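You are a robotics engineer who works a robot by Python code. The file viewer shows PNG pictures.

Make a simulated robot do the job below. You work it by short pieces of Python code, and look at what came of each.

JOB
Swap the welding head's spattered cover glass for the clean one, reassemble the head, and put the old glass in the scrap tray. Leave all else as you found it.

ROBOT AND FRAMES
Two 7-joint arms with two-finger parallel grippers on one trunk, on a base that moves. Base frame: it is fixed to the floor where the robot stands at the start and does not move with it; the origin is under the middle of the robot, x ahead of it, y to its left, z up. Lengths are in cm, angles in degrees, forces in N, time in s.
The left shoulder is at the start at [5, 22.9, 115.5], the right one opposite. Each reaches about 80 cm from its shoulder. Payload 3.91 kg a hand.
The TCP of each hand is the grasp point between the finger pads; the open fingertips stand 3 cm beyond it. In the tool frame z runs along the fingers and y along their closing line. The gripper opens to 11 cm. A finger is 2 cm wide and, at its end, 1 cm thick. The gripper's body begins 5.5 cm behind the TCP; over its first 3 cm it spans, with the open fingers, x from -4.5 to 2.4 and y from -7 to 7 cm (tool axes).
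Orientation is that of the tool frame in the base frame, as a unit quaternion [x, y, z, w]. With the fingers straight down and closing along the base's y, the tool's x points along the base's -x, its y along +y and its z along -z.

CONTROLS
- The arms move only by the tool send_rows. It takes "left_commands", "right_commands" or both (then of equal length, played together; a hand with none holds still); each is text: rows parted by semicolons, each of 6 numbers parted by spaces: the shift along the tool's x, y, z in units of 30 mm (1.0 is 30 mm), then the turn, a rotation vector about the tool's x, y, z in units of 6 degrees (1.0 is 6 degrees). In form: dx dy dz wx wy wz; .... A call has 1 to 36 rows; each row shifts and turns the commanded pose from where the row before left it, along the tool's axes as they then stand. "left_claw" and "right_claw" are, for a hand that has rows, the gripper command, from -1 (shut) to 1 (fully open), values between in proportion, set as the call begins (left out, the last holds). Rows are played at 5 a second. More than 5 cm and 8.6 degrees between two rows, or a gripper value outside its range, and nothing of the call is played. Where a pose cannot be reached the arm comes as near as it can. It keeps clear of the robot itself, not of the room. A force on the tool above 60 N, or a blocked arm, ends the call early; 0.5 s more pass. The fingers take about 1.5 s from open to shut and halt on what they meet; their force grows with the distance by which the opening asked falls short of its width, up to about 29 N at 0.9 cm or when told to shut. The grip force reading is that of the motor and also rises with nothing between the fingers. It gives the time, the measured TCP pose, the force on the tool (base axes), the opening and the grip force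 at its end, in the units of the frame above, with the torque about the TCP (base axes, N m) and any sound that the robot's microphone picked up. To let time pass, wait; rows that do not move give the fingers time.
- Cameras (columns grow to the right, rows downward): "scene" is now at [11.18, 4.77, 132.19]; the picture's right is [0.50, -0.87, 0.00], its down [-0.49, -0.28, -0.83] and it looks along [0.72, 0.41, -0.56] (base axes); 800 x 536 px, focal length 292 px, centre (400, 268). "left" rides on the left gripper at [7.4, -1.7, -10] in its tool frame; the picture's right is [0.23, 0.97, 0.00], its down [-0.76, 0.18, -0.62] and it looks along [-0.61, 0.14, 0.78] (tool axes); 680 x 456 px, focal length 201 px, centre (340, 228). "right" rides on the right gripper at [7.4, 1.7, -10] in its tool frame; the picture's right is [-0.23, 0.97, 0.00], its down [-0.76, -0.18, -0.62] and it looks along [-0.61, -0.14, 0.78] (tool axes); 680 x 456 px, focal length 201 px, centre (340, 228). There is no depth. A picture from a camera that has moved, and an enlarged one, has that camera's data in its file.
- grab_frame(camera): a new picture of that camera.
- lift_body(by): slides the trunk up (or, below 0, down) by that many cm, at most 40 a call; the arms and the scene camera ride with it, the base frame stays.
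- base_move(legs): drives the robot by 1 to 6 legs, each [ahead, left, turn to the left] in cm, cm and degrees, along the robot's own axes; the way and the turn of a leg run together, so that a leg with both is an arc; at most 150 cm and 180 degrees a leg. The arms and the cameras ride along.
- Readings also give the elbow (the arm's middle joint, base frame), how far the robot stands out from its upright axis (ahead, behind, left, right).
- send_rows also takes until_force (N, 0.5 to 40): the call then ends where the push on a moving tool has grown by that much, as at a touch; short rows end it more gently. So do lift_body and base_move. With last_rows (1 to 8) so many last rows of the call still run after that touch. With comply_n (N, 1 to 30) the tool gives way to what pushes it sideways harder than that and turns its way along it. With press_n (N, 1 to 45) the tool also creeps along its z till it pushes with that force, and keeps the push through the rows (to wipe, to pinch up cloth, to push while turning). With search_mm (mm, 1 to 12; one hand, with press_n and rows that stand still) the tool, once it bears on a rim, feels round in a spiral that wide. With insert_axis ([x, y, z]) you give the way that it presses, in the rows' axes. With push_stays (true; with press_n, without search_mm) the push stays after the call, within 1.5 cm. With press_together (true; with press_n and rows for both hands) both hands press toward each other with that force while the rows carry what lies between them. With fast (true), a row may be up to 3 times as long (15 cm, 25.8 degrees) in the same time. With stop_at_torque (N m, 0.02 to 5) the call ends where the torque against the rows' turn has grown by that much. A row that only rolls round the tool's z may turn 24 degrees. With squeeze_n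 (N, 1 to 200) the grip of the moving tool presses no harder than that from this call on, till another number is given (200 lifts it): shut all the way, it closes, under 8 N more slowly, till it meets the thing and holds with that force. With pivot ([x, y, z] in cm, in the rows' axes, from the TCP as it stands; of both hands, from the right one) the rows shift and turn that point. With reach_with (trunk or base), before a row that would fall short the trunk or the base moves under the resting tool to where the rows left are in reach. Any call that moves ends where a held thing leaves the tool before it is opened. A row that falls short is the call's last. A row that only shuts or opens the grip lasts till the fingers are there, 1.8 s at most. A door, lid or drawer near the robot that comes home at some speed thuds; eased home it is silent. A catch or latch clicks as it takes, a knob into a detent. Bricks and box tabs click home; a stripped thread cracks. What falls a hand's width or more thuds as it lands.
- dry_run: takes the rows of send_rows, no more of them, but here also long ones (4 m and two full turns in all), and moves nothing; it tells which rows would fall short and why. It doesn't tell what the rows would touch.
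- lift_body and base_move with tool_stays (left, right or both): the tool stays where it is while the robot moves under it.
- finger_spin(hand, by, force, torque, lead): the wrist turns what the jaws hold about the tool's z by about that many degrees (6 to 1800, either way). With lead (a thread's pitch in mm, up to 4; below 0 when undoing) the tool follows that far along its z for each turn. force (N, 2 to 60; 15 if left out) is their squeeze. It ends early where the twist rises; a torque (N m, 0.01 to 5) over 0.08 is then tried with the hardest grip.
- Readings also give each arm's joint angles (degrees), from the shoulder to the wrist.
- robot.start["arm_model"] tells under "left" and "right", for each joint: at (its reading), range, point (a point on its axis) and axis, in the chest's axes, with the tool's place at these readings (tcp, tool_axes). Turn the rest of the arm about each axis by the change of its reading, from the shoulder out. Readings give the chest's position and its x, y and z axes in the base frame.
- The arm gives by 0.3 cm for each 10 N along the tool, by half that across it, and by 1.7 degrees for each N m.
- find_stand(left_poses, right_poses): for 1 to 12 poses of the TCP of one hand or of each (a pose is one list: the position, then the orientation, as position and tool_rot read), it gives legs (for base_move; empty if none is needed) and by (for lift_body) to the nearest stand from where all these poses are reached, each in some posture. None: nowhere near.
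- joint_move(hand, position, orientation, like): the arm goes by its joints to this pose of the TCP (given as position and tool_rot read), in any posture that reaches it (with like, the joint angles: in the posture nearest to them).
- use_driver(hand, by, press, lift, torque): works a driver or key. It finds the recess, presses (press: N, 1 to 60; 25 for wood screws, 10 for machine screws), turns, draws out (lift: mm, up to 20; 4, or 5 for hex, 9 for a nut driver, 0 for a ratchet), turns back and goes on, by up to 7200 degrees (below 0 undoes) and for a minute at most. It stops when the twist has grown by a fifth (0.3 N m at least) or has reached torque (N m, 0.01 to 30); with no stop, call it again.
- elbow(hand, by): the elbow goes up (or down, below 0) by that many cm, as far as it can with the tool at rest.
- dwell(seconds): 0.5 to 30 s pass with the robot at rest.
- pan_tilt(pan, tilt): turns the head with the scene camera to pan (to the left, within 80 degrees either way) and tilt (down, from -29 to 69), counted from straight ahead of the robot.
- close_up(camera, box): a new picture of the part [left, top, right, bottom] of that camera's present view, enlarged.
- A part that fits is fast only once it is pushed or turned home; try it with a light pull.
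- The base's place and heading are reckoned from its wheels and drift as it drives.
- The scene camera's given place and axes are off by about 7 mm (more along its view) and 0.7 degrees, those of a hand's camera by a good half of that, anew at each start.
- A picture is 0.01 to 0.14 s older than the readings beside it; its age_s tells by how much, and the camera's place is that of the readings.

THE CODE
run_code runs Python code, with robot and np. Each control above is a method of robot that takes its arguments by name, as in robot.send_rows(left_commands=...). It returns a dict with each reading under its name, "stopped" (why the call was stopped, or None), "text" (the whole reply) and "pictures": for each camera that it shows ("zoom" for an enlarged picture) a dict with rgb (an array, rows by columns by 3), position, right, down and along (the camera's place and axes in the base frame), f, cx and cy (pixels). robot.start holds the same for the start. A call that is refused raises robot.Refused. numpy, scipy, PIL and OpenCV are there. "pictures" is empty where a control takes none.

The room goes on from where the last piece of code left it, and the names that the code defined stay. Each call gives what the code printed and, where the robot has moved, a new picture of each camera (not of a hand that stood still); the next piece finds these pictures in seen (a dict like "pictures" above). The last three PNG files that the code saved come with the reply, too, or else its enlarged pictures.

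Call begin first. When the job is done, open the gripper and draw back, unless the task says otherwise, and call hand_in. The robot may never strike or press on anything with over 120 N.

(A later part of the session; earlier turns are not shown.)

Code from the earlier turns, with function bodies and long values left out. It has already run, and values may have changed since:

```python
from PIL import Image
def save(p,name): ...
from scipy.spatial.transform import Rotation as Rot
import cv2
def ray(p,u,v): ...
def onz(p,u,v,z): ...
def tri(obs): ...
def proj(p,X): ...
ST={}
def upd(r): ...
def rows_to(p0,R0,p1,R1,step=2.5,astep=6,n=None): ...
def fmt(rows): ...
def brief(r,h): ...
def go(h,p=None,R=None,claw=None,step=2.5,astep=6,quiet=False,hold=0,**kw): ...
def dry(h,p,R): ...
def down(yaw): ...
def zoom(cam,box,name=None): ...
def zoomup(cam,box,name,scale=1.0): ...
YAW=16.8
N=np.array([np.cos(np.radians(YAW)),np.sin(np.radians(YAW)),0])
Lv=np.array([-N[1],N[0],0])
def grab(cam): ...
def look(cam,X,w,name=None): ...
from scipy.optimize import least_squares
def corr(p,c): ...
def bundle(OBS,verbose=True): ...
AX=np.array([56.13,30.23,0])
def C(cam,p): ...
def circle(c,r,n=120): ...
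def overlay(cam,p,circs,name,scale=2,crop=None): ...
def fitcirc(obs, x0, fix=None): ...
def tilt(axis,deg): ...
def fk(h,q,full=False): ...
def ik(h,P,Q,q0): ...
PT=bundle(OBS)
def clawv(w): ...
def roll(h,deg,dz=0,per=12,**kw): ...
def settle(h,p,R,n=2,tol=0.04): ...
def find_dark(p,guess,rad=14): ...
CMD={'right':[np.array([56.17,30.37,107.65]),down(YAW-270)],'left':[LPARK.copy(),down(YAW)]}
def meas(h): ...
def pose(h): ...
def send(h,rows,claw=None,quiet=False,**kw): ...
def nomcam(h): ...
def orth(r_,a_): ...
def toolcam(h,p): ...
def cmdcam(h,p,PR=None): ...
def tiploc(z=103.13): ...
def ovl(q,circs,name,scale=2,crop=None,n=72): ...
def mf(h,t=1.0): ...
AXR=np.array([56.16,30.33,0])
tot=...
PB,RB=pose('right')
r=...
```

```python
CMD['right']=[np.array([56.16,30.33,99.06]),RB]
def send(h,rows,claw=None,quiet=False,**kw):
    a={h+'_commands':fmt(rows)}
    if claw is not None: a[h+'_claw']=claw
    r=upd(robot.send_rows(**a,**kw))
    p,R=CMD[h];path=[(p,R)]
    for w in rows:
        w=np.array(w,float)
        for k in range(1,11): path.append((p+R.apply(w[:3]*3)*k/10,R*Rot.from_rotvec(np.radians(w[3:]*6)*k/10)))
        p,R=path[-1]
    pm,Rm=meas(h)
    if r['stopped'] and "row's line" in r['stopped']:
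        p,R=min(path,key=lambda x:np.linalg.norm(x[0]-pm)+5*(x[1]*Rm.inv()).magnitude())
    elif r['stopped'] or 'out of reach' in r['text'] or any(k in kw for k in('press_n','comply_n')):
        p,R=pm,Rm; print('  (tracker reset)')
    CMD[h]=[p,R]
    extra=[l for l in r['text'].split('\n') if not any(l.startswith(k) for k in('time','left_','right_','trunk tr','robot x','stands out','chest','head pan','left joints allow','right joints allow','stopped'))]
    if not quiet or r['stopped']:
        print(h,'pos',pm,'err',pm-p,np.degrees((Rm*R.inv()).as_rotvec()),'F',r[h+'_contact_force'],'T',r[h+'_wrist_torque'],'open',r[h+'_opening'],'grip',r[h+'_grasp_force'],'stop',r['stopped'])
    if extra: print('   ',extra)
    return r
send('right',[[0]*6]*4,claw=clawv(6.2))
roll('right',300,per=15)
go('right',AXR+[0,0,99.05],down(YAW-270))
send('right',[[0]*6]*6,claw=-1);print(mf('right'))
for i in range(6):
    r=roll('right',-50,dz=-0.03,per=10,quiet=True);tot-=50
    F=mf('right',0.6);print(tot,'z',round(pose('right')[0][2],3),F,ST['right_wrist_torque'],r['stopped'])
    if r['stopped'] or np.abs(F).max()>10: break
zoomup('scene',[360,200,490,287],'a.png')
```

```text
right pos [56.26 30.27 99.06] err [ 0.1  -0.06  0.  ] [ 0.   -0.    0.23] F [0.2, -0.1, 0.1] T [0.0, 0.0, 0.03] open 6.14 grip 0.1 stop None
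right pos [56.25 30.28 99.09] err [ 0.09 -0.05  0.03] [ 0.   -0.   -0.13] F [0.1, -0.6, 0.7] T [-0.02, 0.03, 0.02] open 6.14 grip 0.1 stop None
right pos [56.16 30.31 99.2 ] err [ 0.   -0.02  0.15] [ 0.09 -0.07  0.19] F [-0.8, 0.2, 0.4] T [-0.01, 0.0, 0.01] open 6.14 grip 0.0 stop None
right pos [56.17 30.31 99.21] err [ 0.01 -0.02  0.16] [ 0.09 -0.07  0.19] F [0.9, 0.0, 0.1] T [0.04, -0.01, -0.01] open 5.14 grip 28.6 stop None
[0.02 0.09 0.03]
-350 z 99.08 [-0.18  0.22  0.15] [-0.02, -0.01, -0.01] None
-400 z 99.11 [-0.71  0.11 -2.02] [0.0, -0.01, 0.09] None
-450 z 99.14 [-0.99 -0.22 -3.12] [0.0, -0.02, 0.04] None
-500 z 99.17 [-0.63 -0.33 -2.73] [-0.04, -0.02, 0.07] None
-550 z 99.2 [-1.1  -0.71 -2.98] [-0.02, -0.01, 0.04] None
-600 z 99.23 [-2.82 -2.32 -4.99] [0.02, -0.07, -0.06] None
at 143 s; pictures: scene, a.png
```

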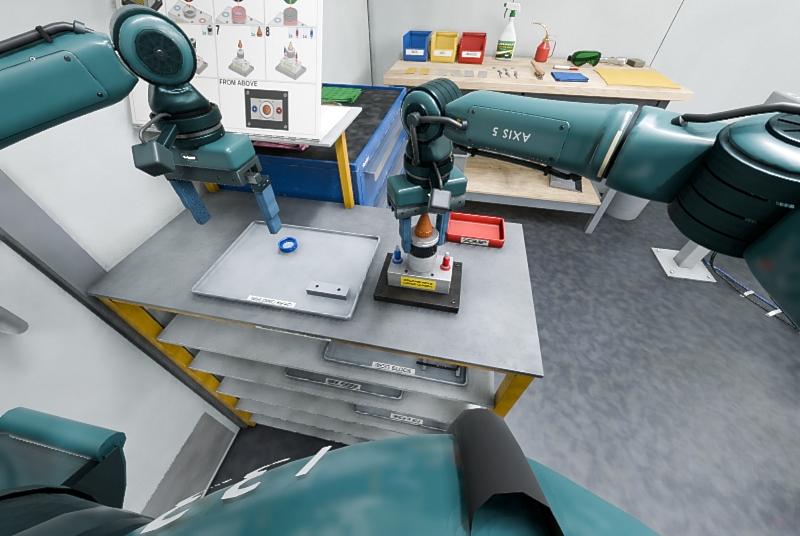

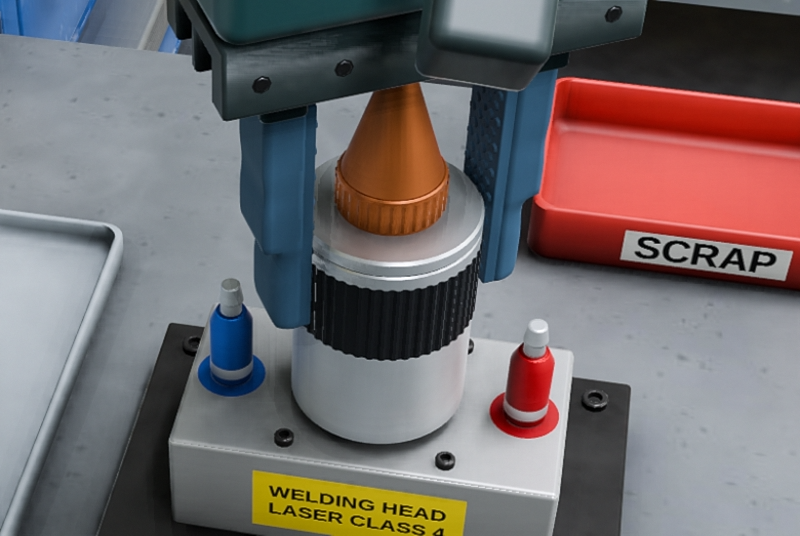

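```python
def rewind(z):
    send('right',[[0]*6]*4,claw=clawv(6.2),quiet=True)
    p,R=pose('right');yaw=(np.degrees((R*down(YAW).inv()).as_rotvec()[2])+300)%360-300
    roll('right',yaw+270,per=15,quiet=True)
    go('right',AXR+[0,0,z],down(YAW-270),quiet=True)
    send('right',[[0]*6]*6,claw=-1);print(mf('right'))
rewind(99.2)
for i in range(6):
    r=roll('right',-50,dz=-0.028,per=10,quiet=True);tot-=50
    F=mf('right',0.6);print(tot,'z',round(pose('right')[0][2],3),F,ST['right_wrist_torque'],r['stopped'])
    if r['stopped'] or np.abs(F).max()>10: break
zoomup('scene',[360,200,490,287],'a.png')
```

```text
right pos [56.2  30.41 99.3 ] err [0.04 0.08 0.1 ] [-0.25  0.04  0.03] F [0.3, 0.0, 0.4] T [-0.01, 0.01, 0.01] open 5.14 grip 29.0 stop None
[-0.28  0.25 -0.19]
-650 z 99.228 [-0.74 -0.11 -2.45] [0.03, 0.03, 0.05] None
-700 z 99.256 [-1.48 -0.41 -2.86] [-0.03, -0.04, 0.03] None
-750 z 99.284 [-1.24 -0.7  -2.89] [-0.02, -0.01, 0.04] None
-800 z 99.312 [-3.07 -1.2  -5.28] [0.14, -0.19, -0.03] None
-850 z 99.34 [-2.11 -0.84 -5.61] [0.05, -0.07, 0.06] None
-900 z 99.368 [-1.94 -0.96 -6.32] [0.01, -0.02, 0.05] None
at 164 s; pictures: scene, a.png
```

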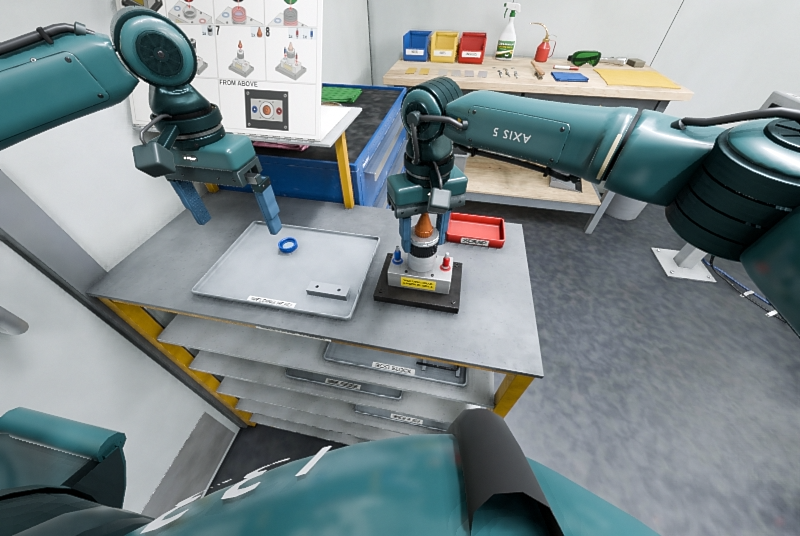

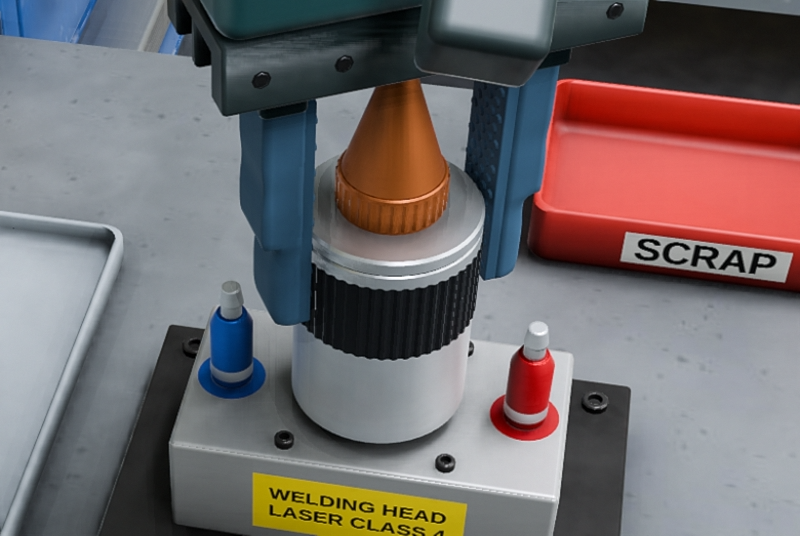

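```python
rewind(99.3)
go('right',AXR+[0,0,99.42],quiet=True);print(mf('right',.6))
for i in range(6):
    r=roll('right',-50,dz=-0.018,per=10,quiet=True);tot-=50
    F=mf('right',0.6);print(tot,'z',round(pose('right')[0][2],3),F,ST['right_wrist_torque'],r['stopped'])
    if r['stopped'] or np.abs(F).max()>10: break
zoomup('scene',[360,200,490,287],'a.png')
```

```text
right pos [56.14 30.32 99.62] err [-0.02 -0.01  0.32] [-0.16 -0.02  0.03] F [0.0, -0.5, 0.9] T [-0.03, 0.0, -0.04] open 5.17 grip 29.0 stop None
[ 0.08 -0.31 -0.24]
[-2.29 -1.59 -1.96]
-950 z 99.438 [-0.45  0.1  -3.1 ] [0.01, 0.0, 0.02] None
-1000 z 99.456 [-0.86 -0.41 -2.36] [0.01, -0.04, 0.07] None
-1050 z 99.474 [-1.5  -1.3  -2.25] [0.0, -0.04, -0.01] None
-1100 z 99.492 [-0.76 -0.06 -2.6 ] [0.03, 0.02, 0.0] None
-1150 z 99.51 [-0.36  0.21 -2.45] [-0.02, 0.01, 0.02] None
-1200 z 99.528 [-0.54 -0.19 -2.24] [-0.01, 0.03, -0.01] None
at 187 s; pictures: scene, right, a.png
```

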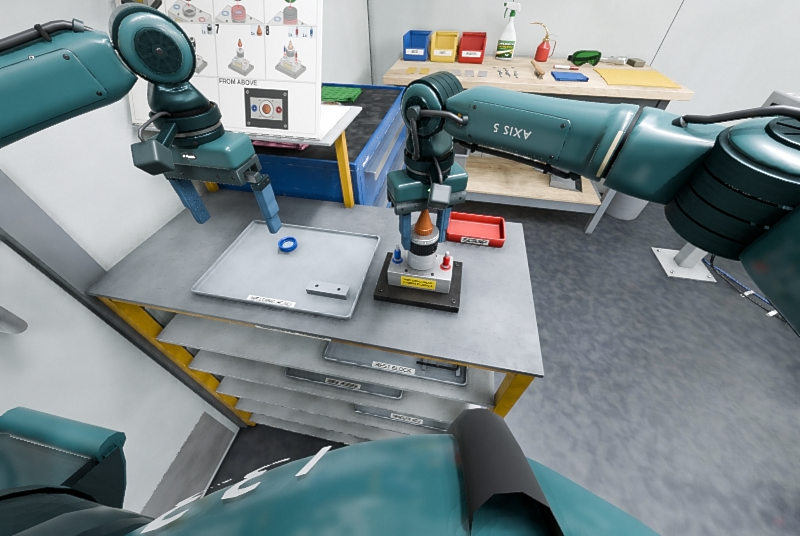

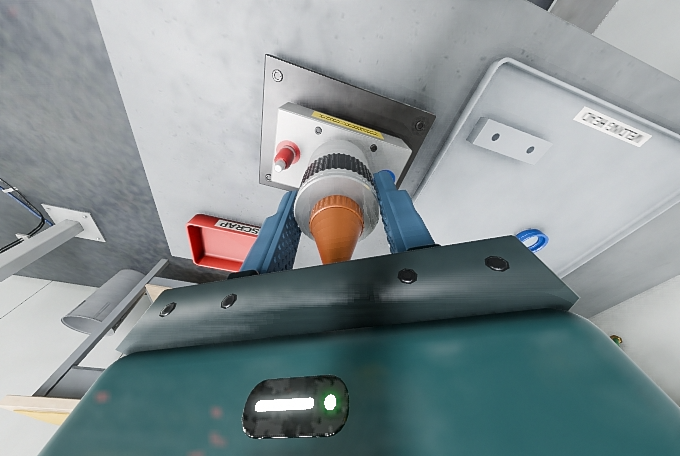

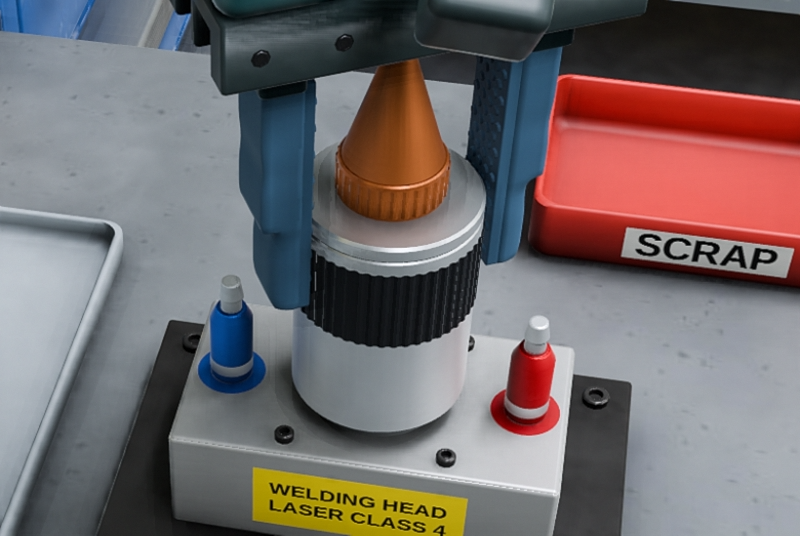

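```python
print(meas('right')[0],pose('right')[0])
CMD['right'][0][2]=meas('right')[0][2]
PB,RB=pose('right');print(PB)
r=go('right',PB+[0,0,0.4],step=0.1,until_force=5);print(mf('right',.6))
if not r['stopped']:
    r=go('right',PB+[0,0,2.5],step=0.25,until_force=4);print(mf('right',.6))
    zoomup('scene',[360,200,490,287],'a.png')
if not r['stopped']:
    r=go('right',PB+[0,0,9.5],step=0.35,until_force=4);print(mf('right',.6))
    zoomup('scene',[360,190,490,277],'b.png')
```

```text
[56.27 30.27 99.81] [56.16 30.33 99.53]
[56.16 30.33 99.81]
right pos [ 56.17  30.33 100.23] err [0.01 0.   0.02] [-0.05  0.11 -0.13] F [0.2, 0.6, -3.1] T [0.03, 0.02, 0.01] open 5.17 grip 28.9 stop None
[-0.59 -0.27 -2.29]
right pos [ 56.31  30.37 102.21] err [ 0.15  0.04 -0.1 ] [-0.05  0.11 -0.13] F [0.5, -0.3, -3.0] T [0.02, 0.0, 0.01] open 5.17 grip 28.4 stop None
[ 0.03 -0.02 -2.39]
right pos [ 56.14  30.45 109.19] err [-0.02  0.12 -0.12] [-0.05  0.11 -0.13] F [0.2, -0.2, -2.3] T [-0.02, -0.02, 0.05] open 5.17 grip 29.1 stop None
[-0.13  0.1  -2.64]
at 197 s; pictures: scene, right, a.png, b.png
```

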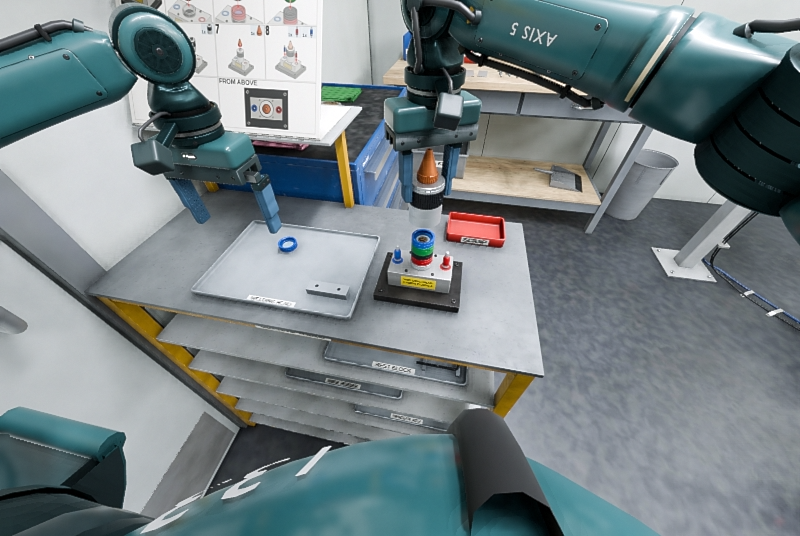

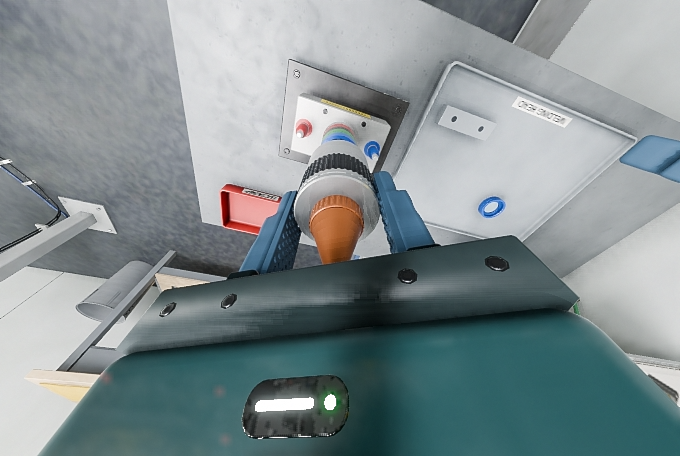

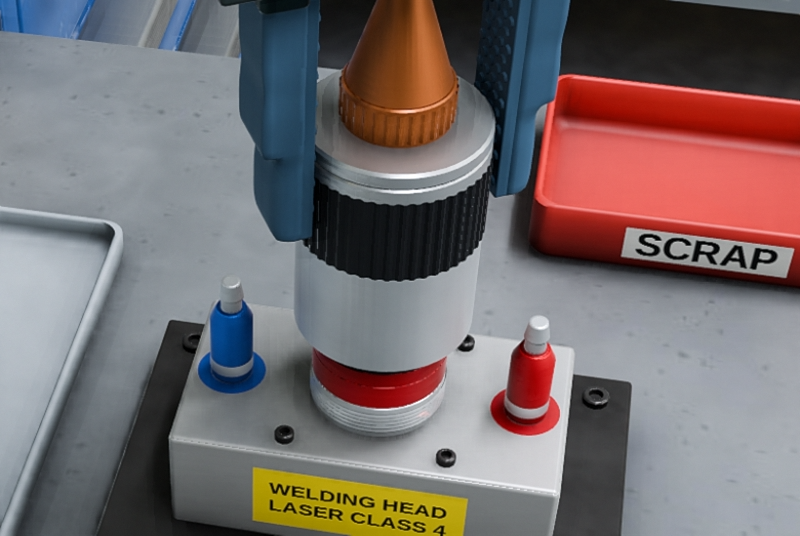

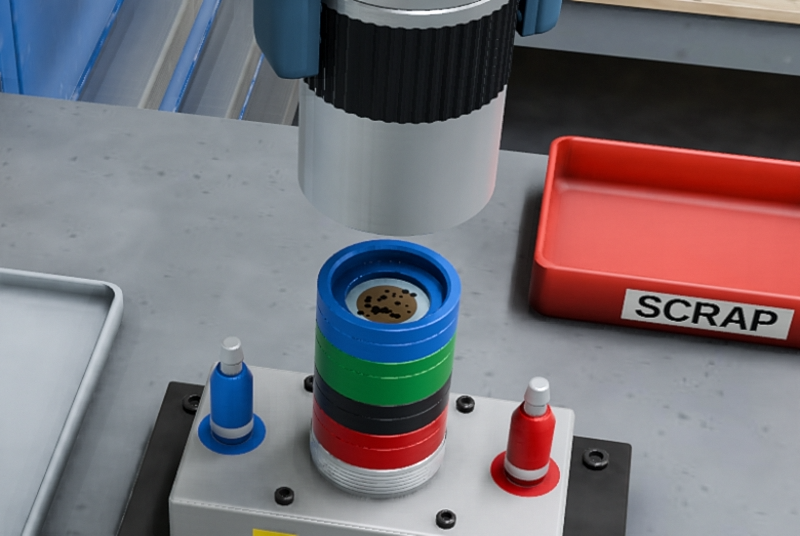

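```python
PUP,RUP=pose('right')
REFR=zoom('right',[260,50,440,171],'b.png');REFS=zoom('scene',[360,190,490,277])
go('right',PUP-20*Lv+[0,0,1],step=1.5)
SS=zoom('scene',[390,222,457,267],'a.png')
RS=look('right',AX+[0,0,95],130,'c.png')
```

```text
right pos [ 62.09  11.29 110.18] err [ 0.15  0.11 -0.13] [-0.05  0.11 -0.13] F [0.3, 1.1, -2.7] T [0.03, -0.01, 0.01] open 5.17 grip 28.6 stop None
at 201 s; pictures: scene, right, b.png, a.png, c.png
```

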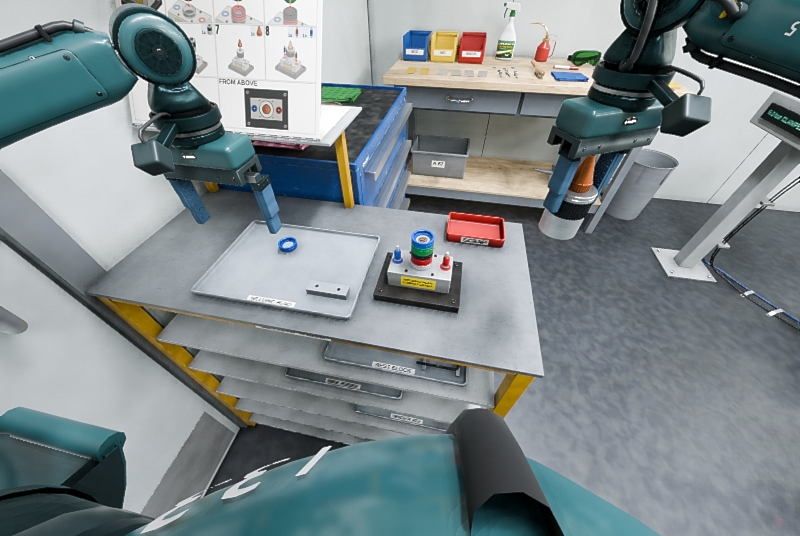

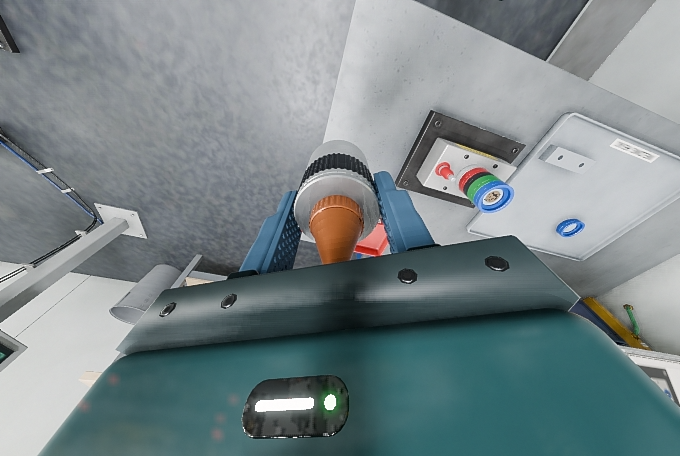

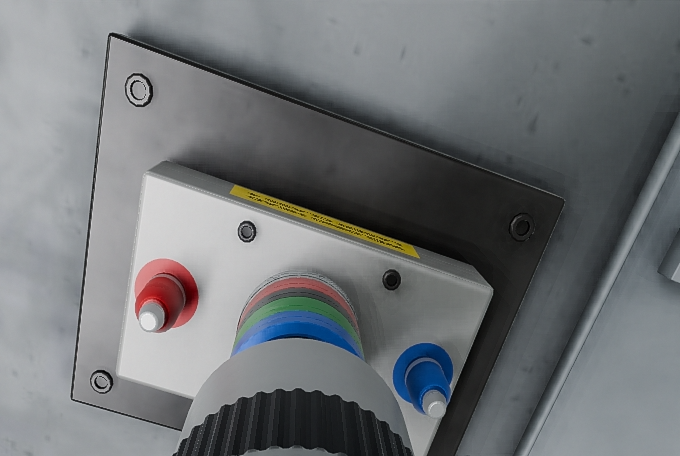

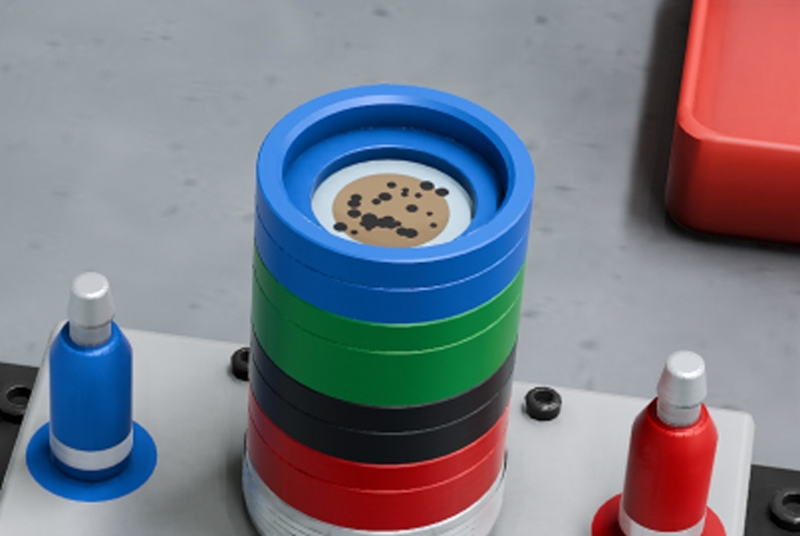

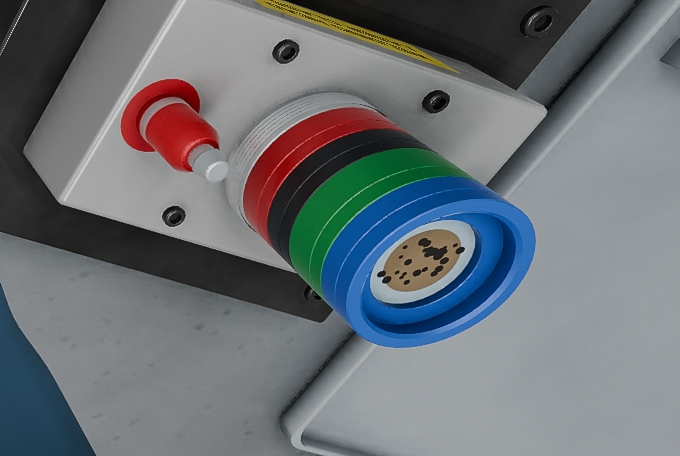

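```python
def refine(q,pts):
    def res(c):
        qq=corr(q,np.r_[c,0,0,0]);return np.r_[np.concatenate([proj(qq,PT[n])-uv for n,uv in pts.items()])/1.5,c/0.1]
    s=least_squares(res,np.zeros(3));print('refine',s.x,np.abs(s.fun[:-3]).max()*1.5);return corr(q,np.r_[s.x,0,0,0])
qs=refine(C('scene',SS),dict(red=(686,361),blue=(90,282),sBR=(543,398)))
qr=refine(C('right',RS),dict(red=(217,171),sFR=(287,52),sFL=(437,102),sBR=(174,216),bFL=(541,22)))
def fitc(obs,x0,fix=()):
    free=[i for i in range(4) if i not in fix]
    def res(y):
        x=np.array(x0,float);x[free]=y
        return [np.linalg.norm(onz(q,u,v,x[2])[:2]-x[:2])-x[3] for q,u,v in obs]
    s=least_squares(res,np.array(x0,float)[free]);x=np.array(x0,float);x[free]=s.x
    return x,round(float(np.abs(s.fun).max()),3)
print(fitc([(qs,257,175),(qs,535,178),(qs,395,84),(qs,392,262),(qr,535,240),(qr,395,347),(qr,346,305),(qr,480,199),(qr,480,318)],[56.12,30.27,97.7,2]))
def hitcyl(q,u,v,r=2.0,c=(56.12,30.27)):
    o,d=ray(q,u,v);c=np.array(c);a=d[:2]@d[:2];b=2*(o[:2]-c)@d[:2];cc=(o[:2]-c)@(o[:2]-c)-r*r
    return o+d*(-b-np.sqrt(b*b-4*a*cc))/2/a
for n,uv in dict(top=(392,262),groove=(390,289),bg=(388,324),gk=(383,408),kr=(380,464),rb=(376,531)).items(): print(n,hitcyl(qs,*uv))
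ovl(qr,[((56.12,30.27,97.7),2.0),((56.12,30.27,96.5),2.0)],'a.png',1.5)
```

```text
refine [-0.02  0.04  0.06] 2.3447618599481075
refine [-0.07  0.22  0.12] 0.6779044651893287
(array([56.09, 30.3 , 98.02,  2.  ]), 0.049)
top [54.28 29.47 97.99]
groove [54.28 29.48 97.48]
bg [54.29 29.47 96.82]
gk [54.29 29.45 95.18]
kr [54.3  29.44 94.04]
rb [54.31 29.43 92.63]
at 201 s; pictures: a.png
```

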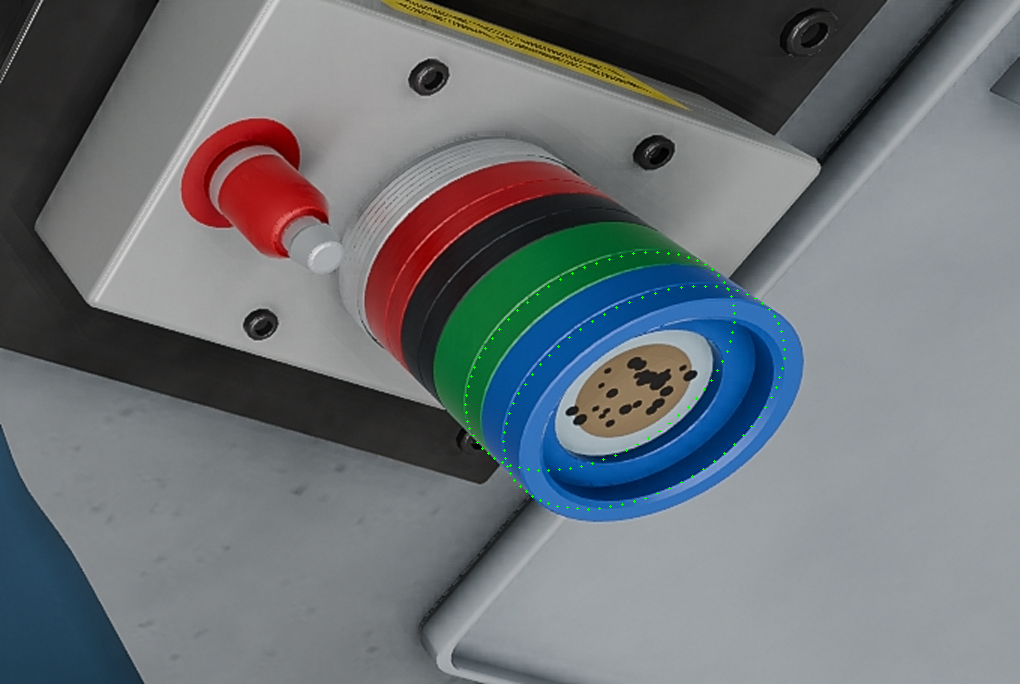

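```python
def avgpose(h,n=10):
    ms=[]
    for i in range(n):
        send(h,[[0,0,(-1)**i*-0.1/3,0,0,0],[0]*6],quiet=True);pm,Rm=meas(h)
        ms.append(np.r_[pm-CMD[h][0],np.degrees((Rm*CMD[h][1].inv()).as_rotvec())])
    m=np.mean(ms,0);print('avg offset',m,np.std(ms,0))
    CMD[h]=[CMD[h][0]+m[:3],Rot.from_rotvec(np.radians(m[3:]))*CMD[h][1]]
def bluemask(q,seed_pts):
    im=cv2.GaussianBlur(q['rgb'],(0,0),1).astype(float);r,g,b=im[...,0],im[...,1],im[...,2]
    m=((b-g)/(b+1)>0.30)&((b-r)/(b+1)>0.45)&(b>45)
    m=cv2.morphologyEx(m.astype(np.uint8),cv2.MORPH_CLOSE,np.ones((5,5),np.uint8))
    n,lab=cv2.connectedComponents(m);c=np.zeros(n)
    for u,v in seed_pts:
        if 0<=v<m.shape[0] and 0<=u<m.shape[1]: c[lab[int(v),int(u)]]+=1
    c[0]=0;return lab==np.argmax(c)
def fitring(q,x0,free=(0,1),name=None,hgt=1.2,angs=None):
    x0=np.array(list(x0)+[2.0])[:4]
    m=bluemask(q,[proj(q,X) for X in circle(x0[:3],1.7,40)]);v,u=np.nonzero(m);pts=np.c_[u+.5,v+.5]
    th=np.radians(np.arange(0,360,6) if angs is None else angs);D=np.c_[np.cos(th),np.sin(th)];hs=(pts@D.T).max(0)
    def res(y):
        x=x0.copy();x[list(free)]=y
        P=np.array([proj(q,X) for X in np.r_[circle(x[:3],x[3],90),circle(x[:3]-[0,0,hgt],x[3],90)]])
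        return (P@D.T).max(0)-hs
    s=least_squares(res,x0[list(free)],loss='soft_l1',diff_step=1e-5);x=x0.copy();x[list(free)]=s.x
    if name: ovl(q,[(x[:3],x[3]),(x[:3]-[0,0,hgt],x[3])],name,1.5)
    return x,round(float(np.sqrt(np.mean(s.fun**2))),2)
AXL=np.array([56.12,30.3,0])
go('left',AXL+[0,0,107]+12*Lv-4*N,down(YAW),claw=clawv(6))
go('left',AXL+[0,0,104.5],down(YAW),step=1.5)
avgpose('left')
go('left',AXL+[0,0,104.5],down(YAW),hold=1)
p=zoom('left',[270,125,410,219]);q=cmdcam('left',p)
print(fitring(q,[56.12,30.3,98.0],name='a.png'),fitring(q,[56.12,30.3,98.0],free=(0,1,3)))
```

```text
left pos [ 49.02  40.6  106.89] err [ 0.2  -0.03 -0.11] [-0.05  0.34  0.34] F [-0.5, 0.2, -0.3] T [-0.01, -0.02, 0.01] open 6.0 grip 0.1 stop None
left pos [ 56.33  30.5  104.28] err [ 0.21  0.2  -0.22] [0.05 0.47 0.34] F [-0.8, -1.1, -0.1] T [-0.02, -0.01, 0.01] open 6.0 grip 0.1 stop None
avg offset [ 0.18  0.18 -0.2  -0.05  0.34  0.22] [0.05 0.03 0.05 0.   0.   0.  ]
left pos [ 56.03  30.32 104.44] err [-0.09  0.02 -0.06] [ 0.23  0.03 -0.12] F [0.3, 0.0, -0.3] T [0.02, 0.03, -0.02] open 6.0 grip 0.2 stop None
(array([56.15, 30.27, 98.  ,  2.  ]), 1.27) (array([56.15, 30.27, 98.  ,  2.01]), 1.07)
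at 211 s; pictures: scene, left, a.png
```

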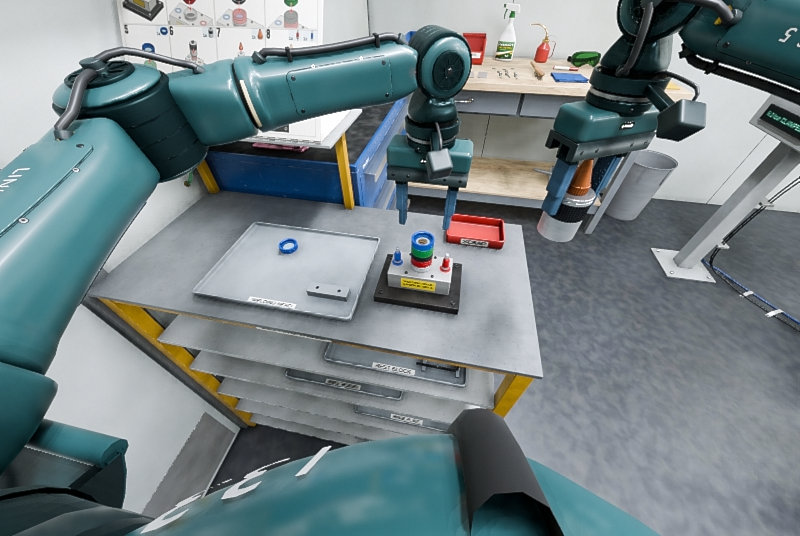

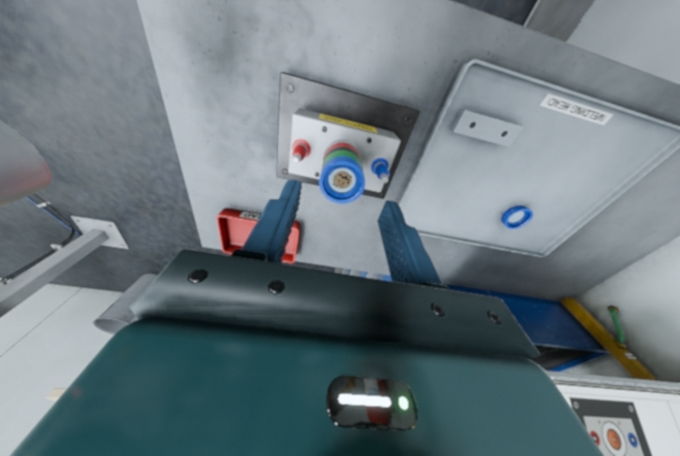

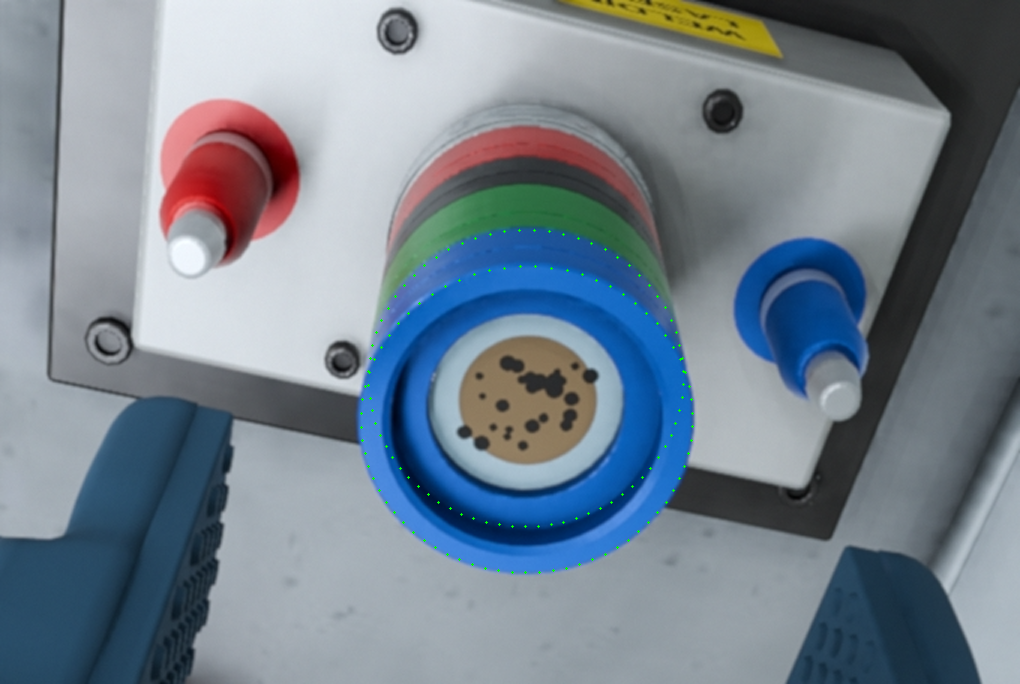

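```python
AXL=np.array([56.14,30.28,0])
go('left',AXL+[0,0,104.5],down(YAW),hold=1,quiet=True)
LREF_HI=cmdcam('left',zoom('left',[270,125,410,219]))
go('left',AXL+[0,0,100.15],down(YAW),step=.5,until_force=3,claw=clawv(5.2))
LBOX=[270,150,410,244]
LREF=cmdcam('left',zoom('left',LBOX))
print(fitring(LREF,[56.12,30.3,98.0],name='a.png'),fitring(LREF,[56.12,30.3,98.0],free=(0,1,2)))
zoomup('scene',[385,212,460,262],'b.png')
look('right',AX+[0,0,97],130,'c.png');
```

```text
left pos [ 56.17  30.24 100.35] err [ 0.03 -0.04  0.2 ] [ 0.34  0.05 -0.12] F [-0.8, -0.5, 0.1] T [0.01, -0.05, -0.02] open 5.18 grip 0.0 stop None
(array([56.17, 30.18, 98.  ,  2.  ]), 0.85) (array([56.15, 30.17, 98.04,  2.  ]), 0.76)
at 214 s; pictures: scene, left, a.png, b.png, c.png
```

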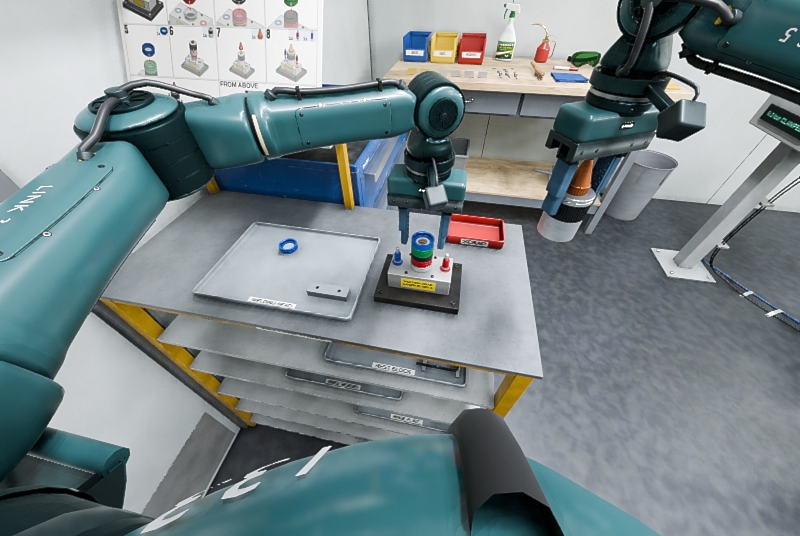

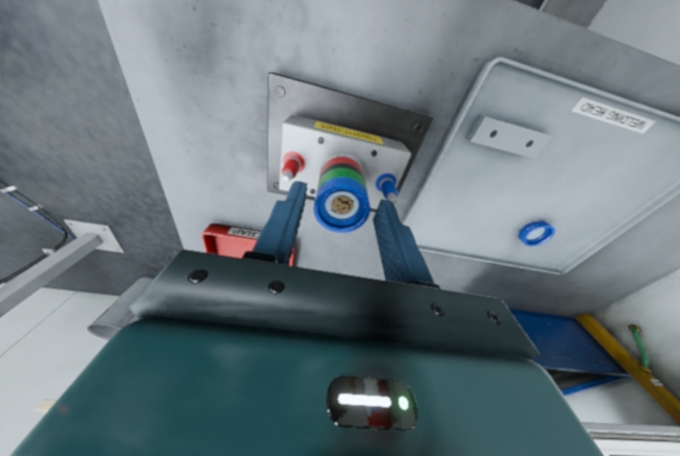

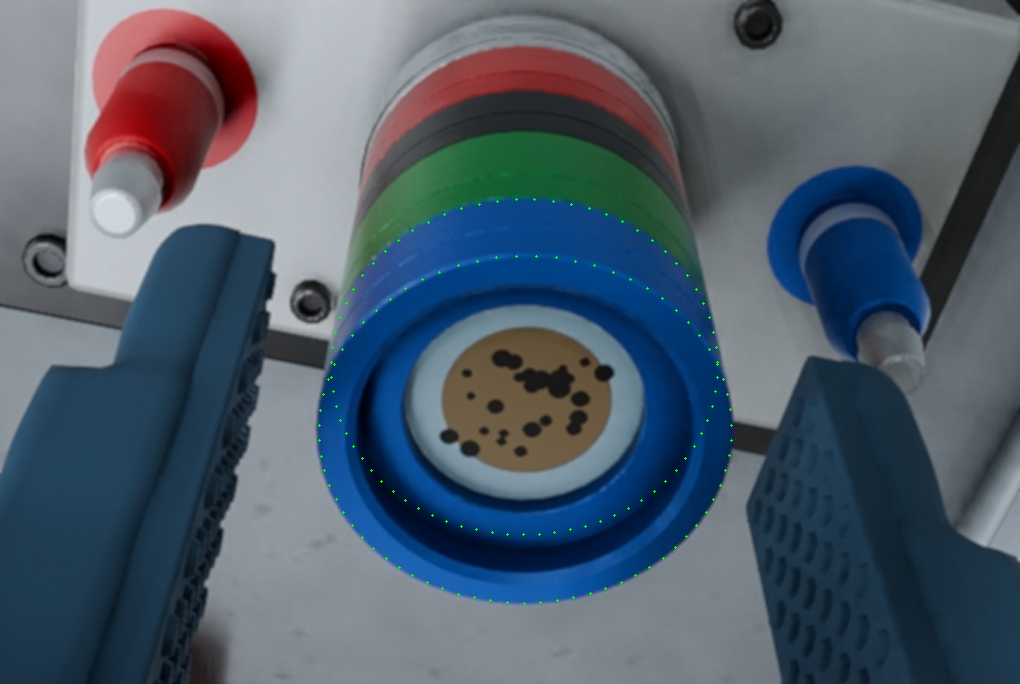

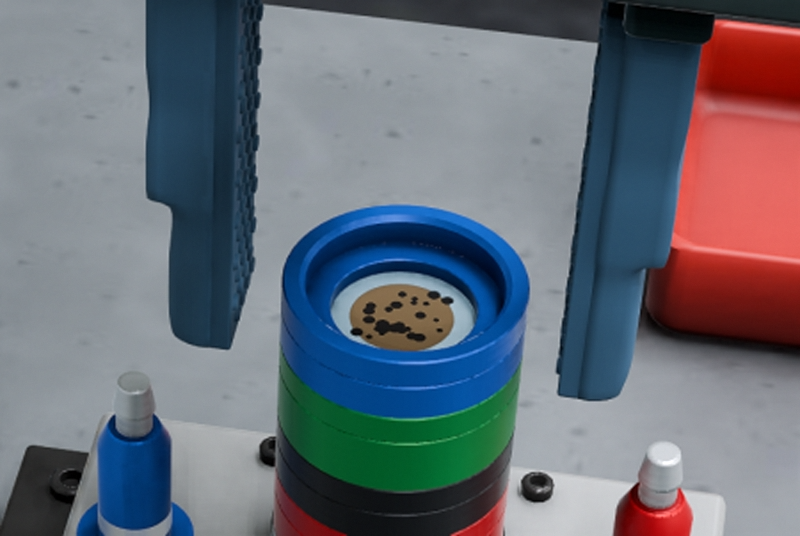

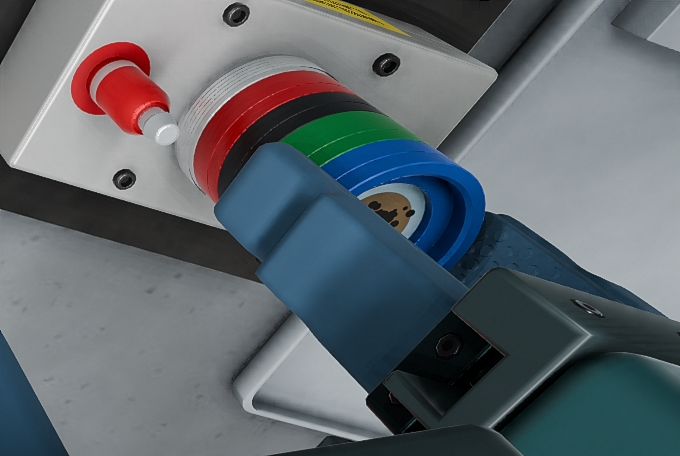

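```python
P,Q=pose('left')
a=onz(LREF,272/1.5,240/1.5,97.15);b=onz(LREF,807/1.5,357/1.5,97.15);c=onz(LREF,748/1.5,508/1.5,97.15)
for X in(a,b,c): print(Q.inv().apply(X-P))
print('ring in tool',Q.inv().apply(np.array([56.17,30.18,98])-P))
```

```text
[ 1.14 -2.84  3.  ]
[1.13 2.52 3.  ]
[-0.77  2.57  3.  ]
ring in tool [ 0.   -0.1   2.15]
at 214 s; pictures: none, as the robot has not moved
```

```python
ps=zoom('scene',[385,212,460,262]);pr=look('right',AX+[0,0,97],130)
qs=refine(C('scene',ps),dict(red=(663,451),blue=(133,381),sBR=(537,482)))
qr=refine(C('right',pr),dict(red=(168,134),sFR=(236,14),sFL=(387,64),sBR=(125,179)))
def drawpts(q,Xs,name,scale=1.5):
    im=cv2.resize(q['rgb'],None,fx=scale,fy=scale,interpolation=cv2.INTER_CUBIC).copy()
    for X in Xs:
        u=proj(q,X)*scale;cv2.circle(im,(int(u[0]),int(u[1])),2,(255,255,0),-1)
    Image.fromarray(im).save(name)
def fingerpts(P,Q,w):
    o=[]
    for sy in(-1,1):
        for x in(-1,1):
            for z in np.linspace(0,3,7): o.append(P+Q.apply([x,sy*w/2,z]))
        for x in np.linspace(-1,1,5): o+=[P+Q.apply([x,sy*w/2,3]),P+Q.apply([x,sy*(w/2+1),3])]
    return o
Xs=fingerpts(P,Q,5.18)+list(circle([56.1,30.3,98],2,36))
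drawpts(qs,Xs,'a.png');drawpts(qr,Xs,'b.png')
```

```text
refine [-0.02  0.05  0.04] 2.609322013082476
refine [0.04 0.22 0.02] 1.5105431447911428
at 214 s; pictures: a.png, b.png
```

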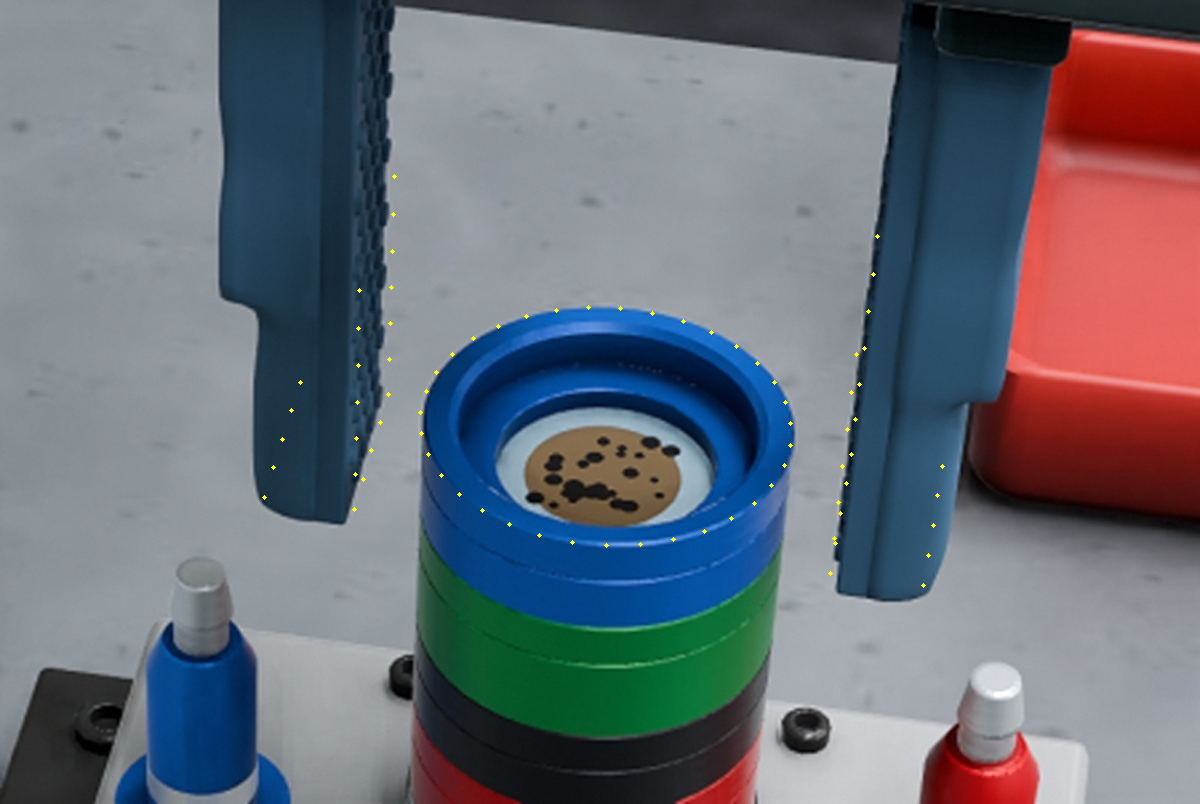

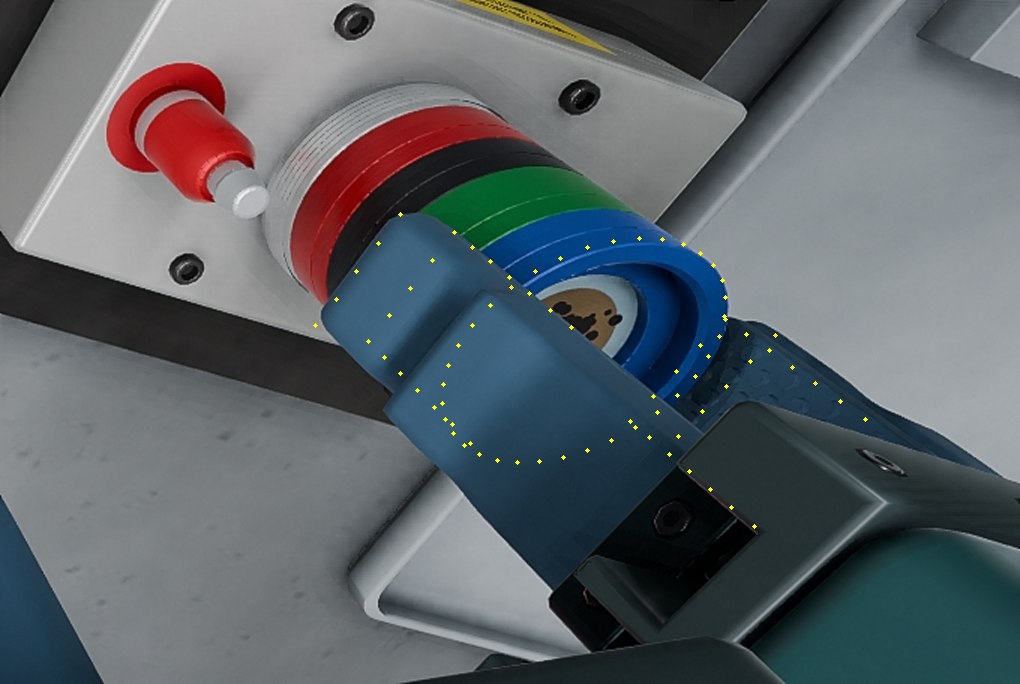

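```python
AXL=AXL+0.15*N+0.04*Lv
go('left',AXL+[0,0,100.15],down(YAW),hold=1)
LREF=cmdcam('left',zoom('left',LBOX));xr=fitring(LREF,[56.2,30.3,98.0])[0];P,Q=pose('left');RING_T=Q.inv().apply(xr[:3]-P);print('ring in tool',RING_T)
send('left',[[0]*6]*8,claw=-1,squeeze_n=7);print(mf('left'))
LREF2=cmdcam('left',zoom('left',LBOX,'a.png'))
r=go('left',AXL+[0,0,101.3],step=.15,until_force=3);print(mf('left',.6))
zoomup('scene',[385,212,460,262],'b.png');
```

```text
left pos [ 56.29  30.38 100.24] err [0.02 0.02 0.09] [ 0.23  0.03 -0.12] F [-0.4, -0.3, -0.9] T [0.01, -0.01, 0.02] open 5.18 grip 0.1 stop None
ring in tool [ 0.13 -0.13  2.15]
left pos [ 56.29  30.4  100.15] err [0.02 0.04 0.  ] [ 0.23  0.03 -0.12] F [-0.3, -1.7, 0.8] T [-0.02, -0.02, 0.0] open 3.98 grip 7.8 stop None
[-0.01 -0.28  0.09]
left pos [ 56.41  30.38 101.23] err [ 0.14  0.02 -0.07] [ 0.23  0.03 -0.12] F [-0.1, 0.3, 0.0] T [0.0, 0.01, -0.01] open 3.98 grip 8.3 stop None
[-0.18  0.33 -0.27]
at 221 s; pictures: scene, left, a.png, b.png
```

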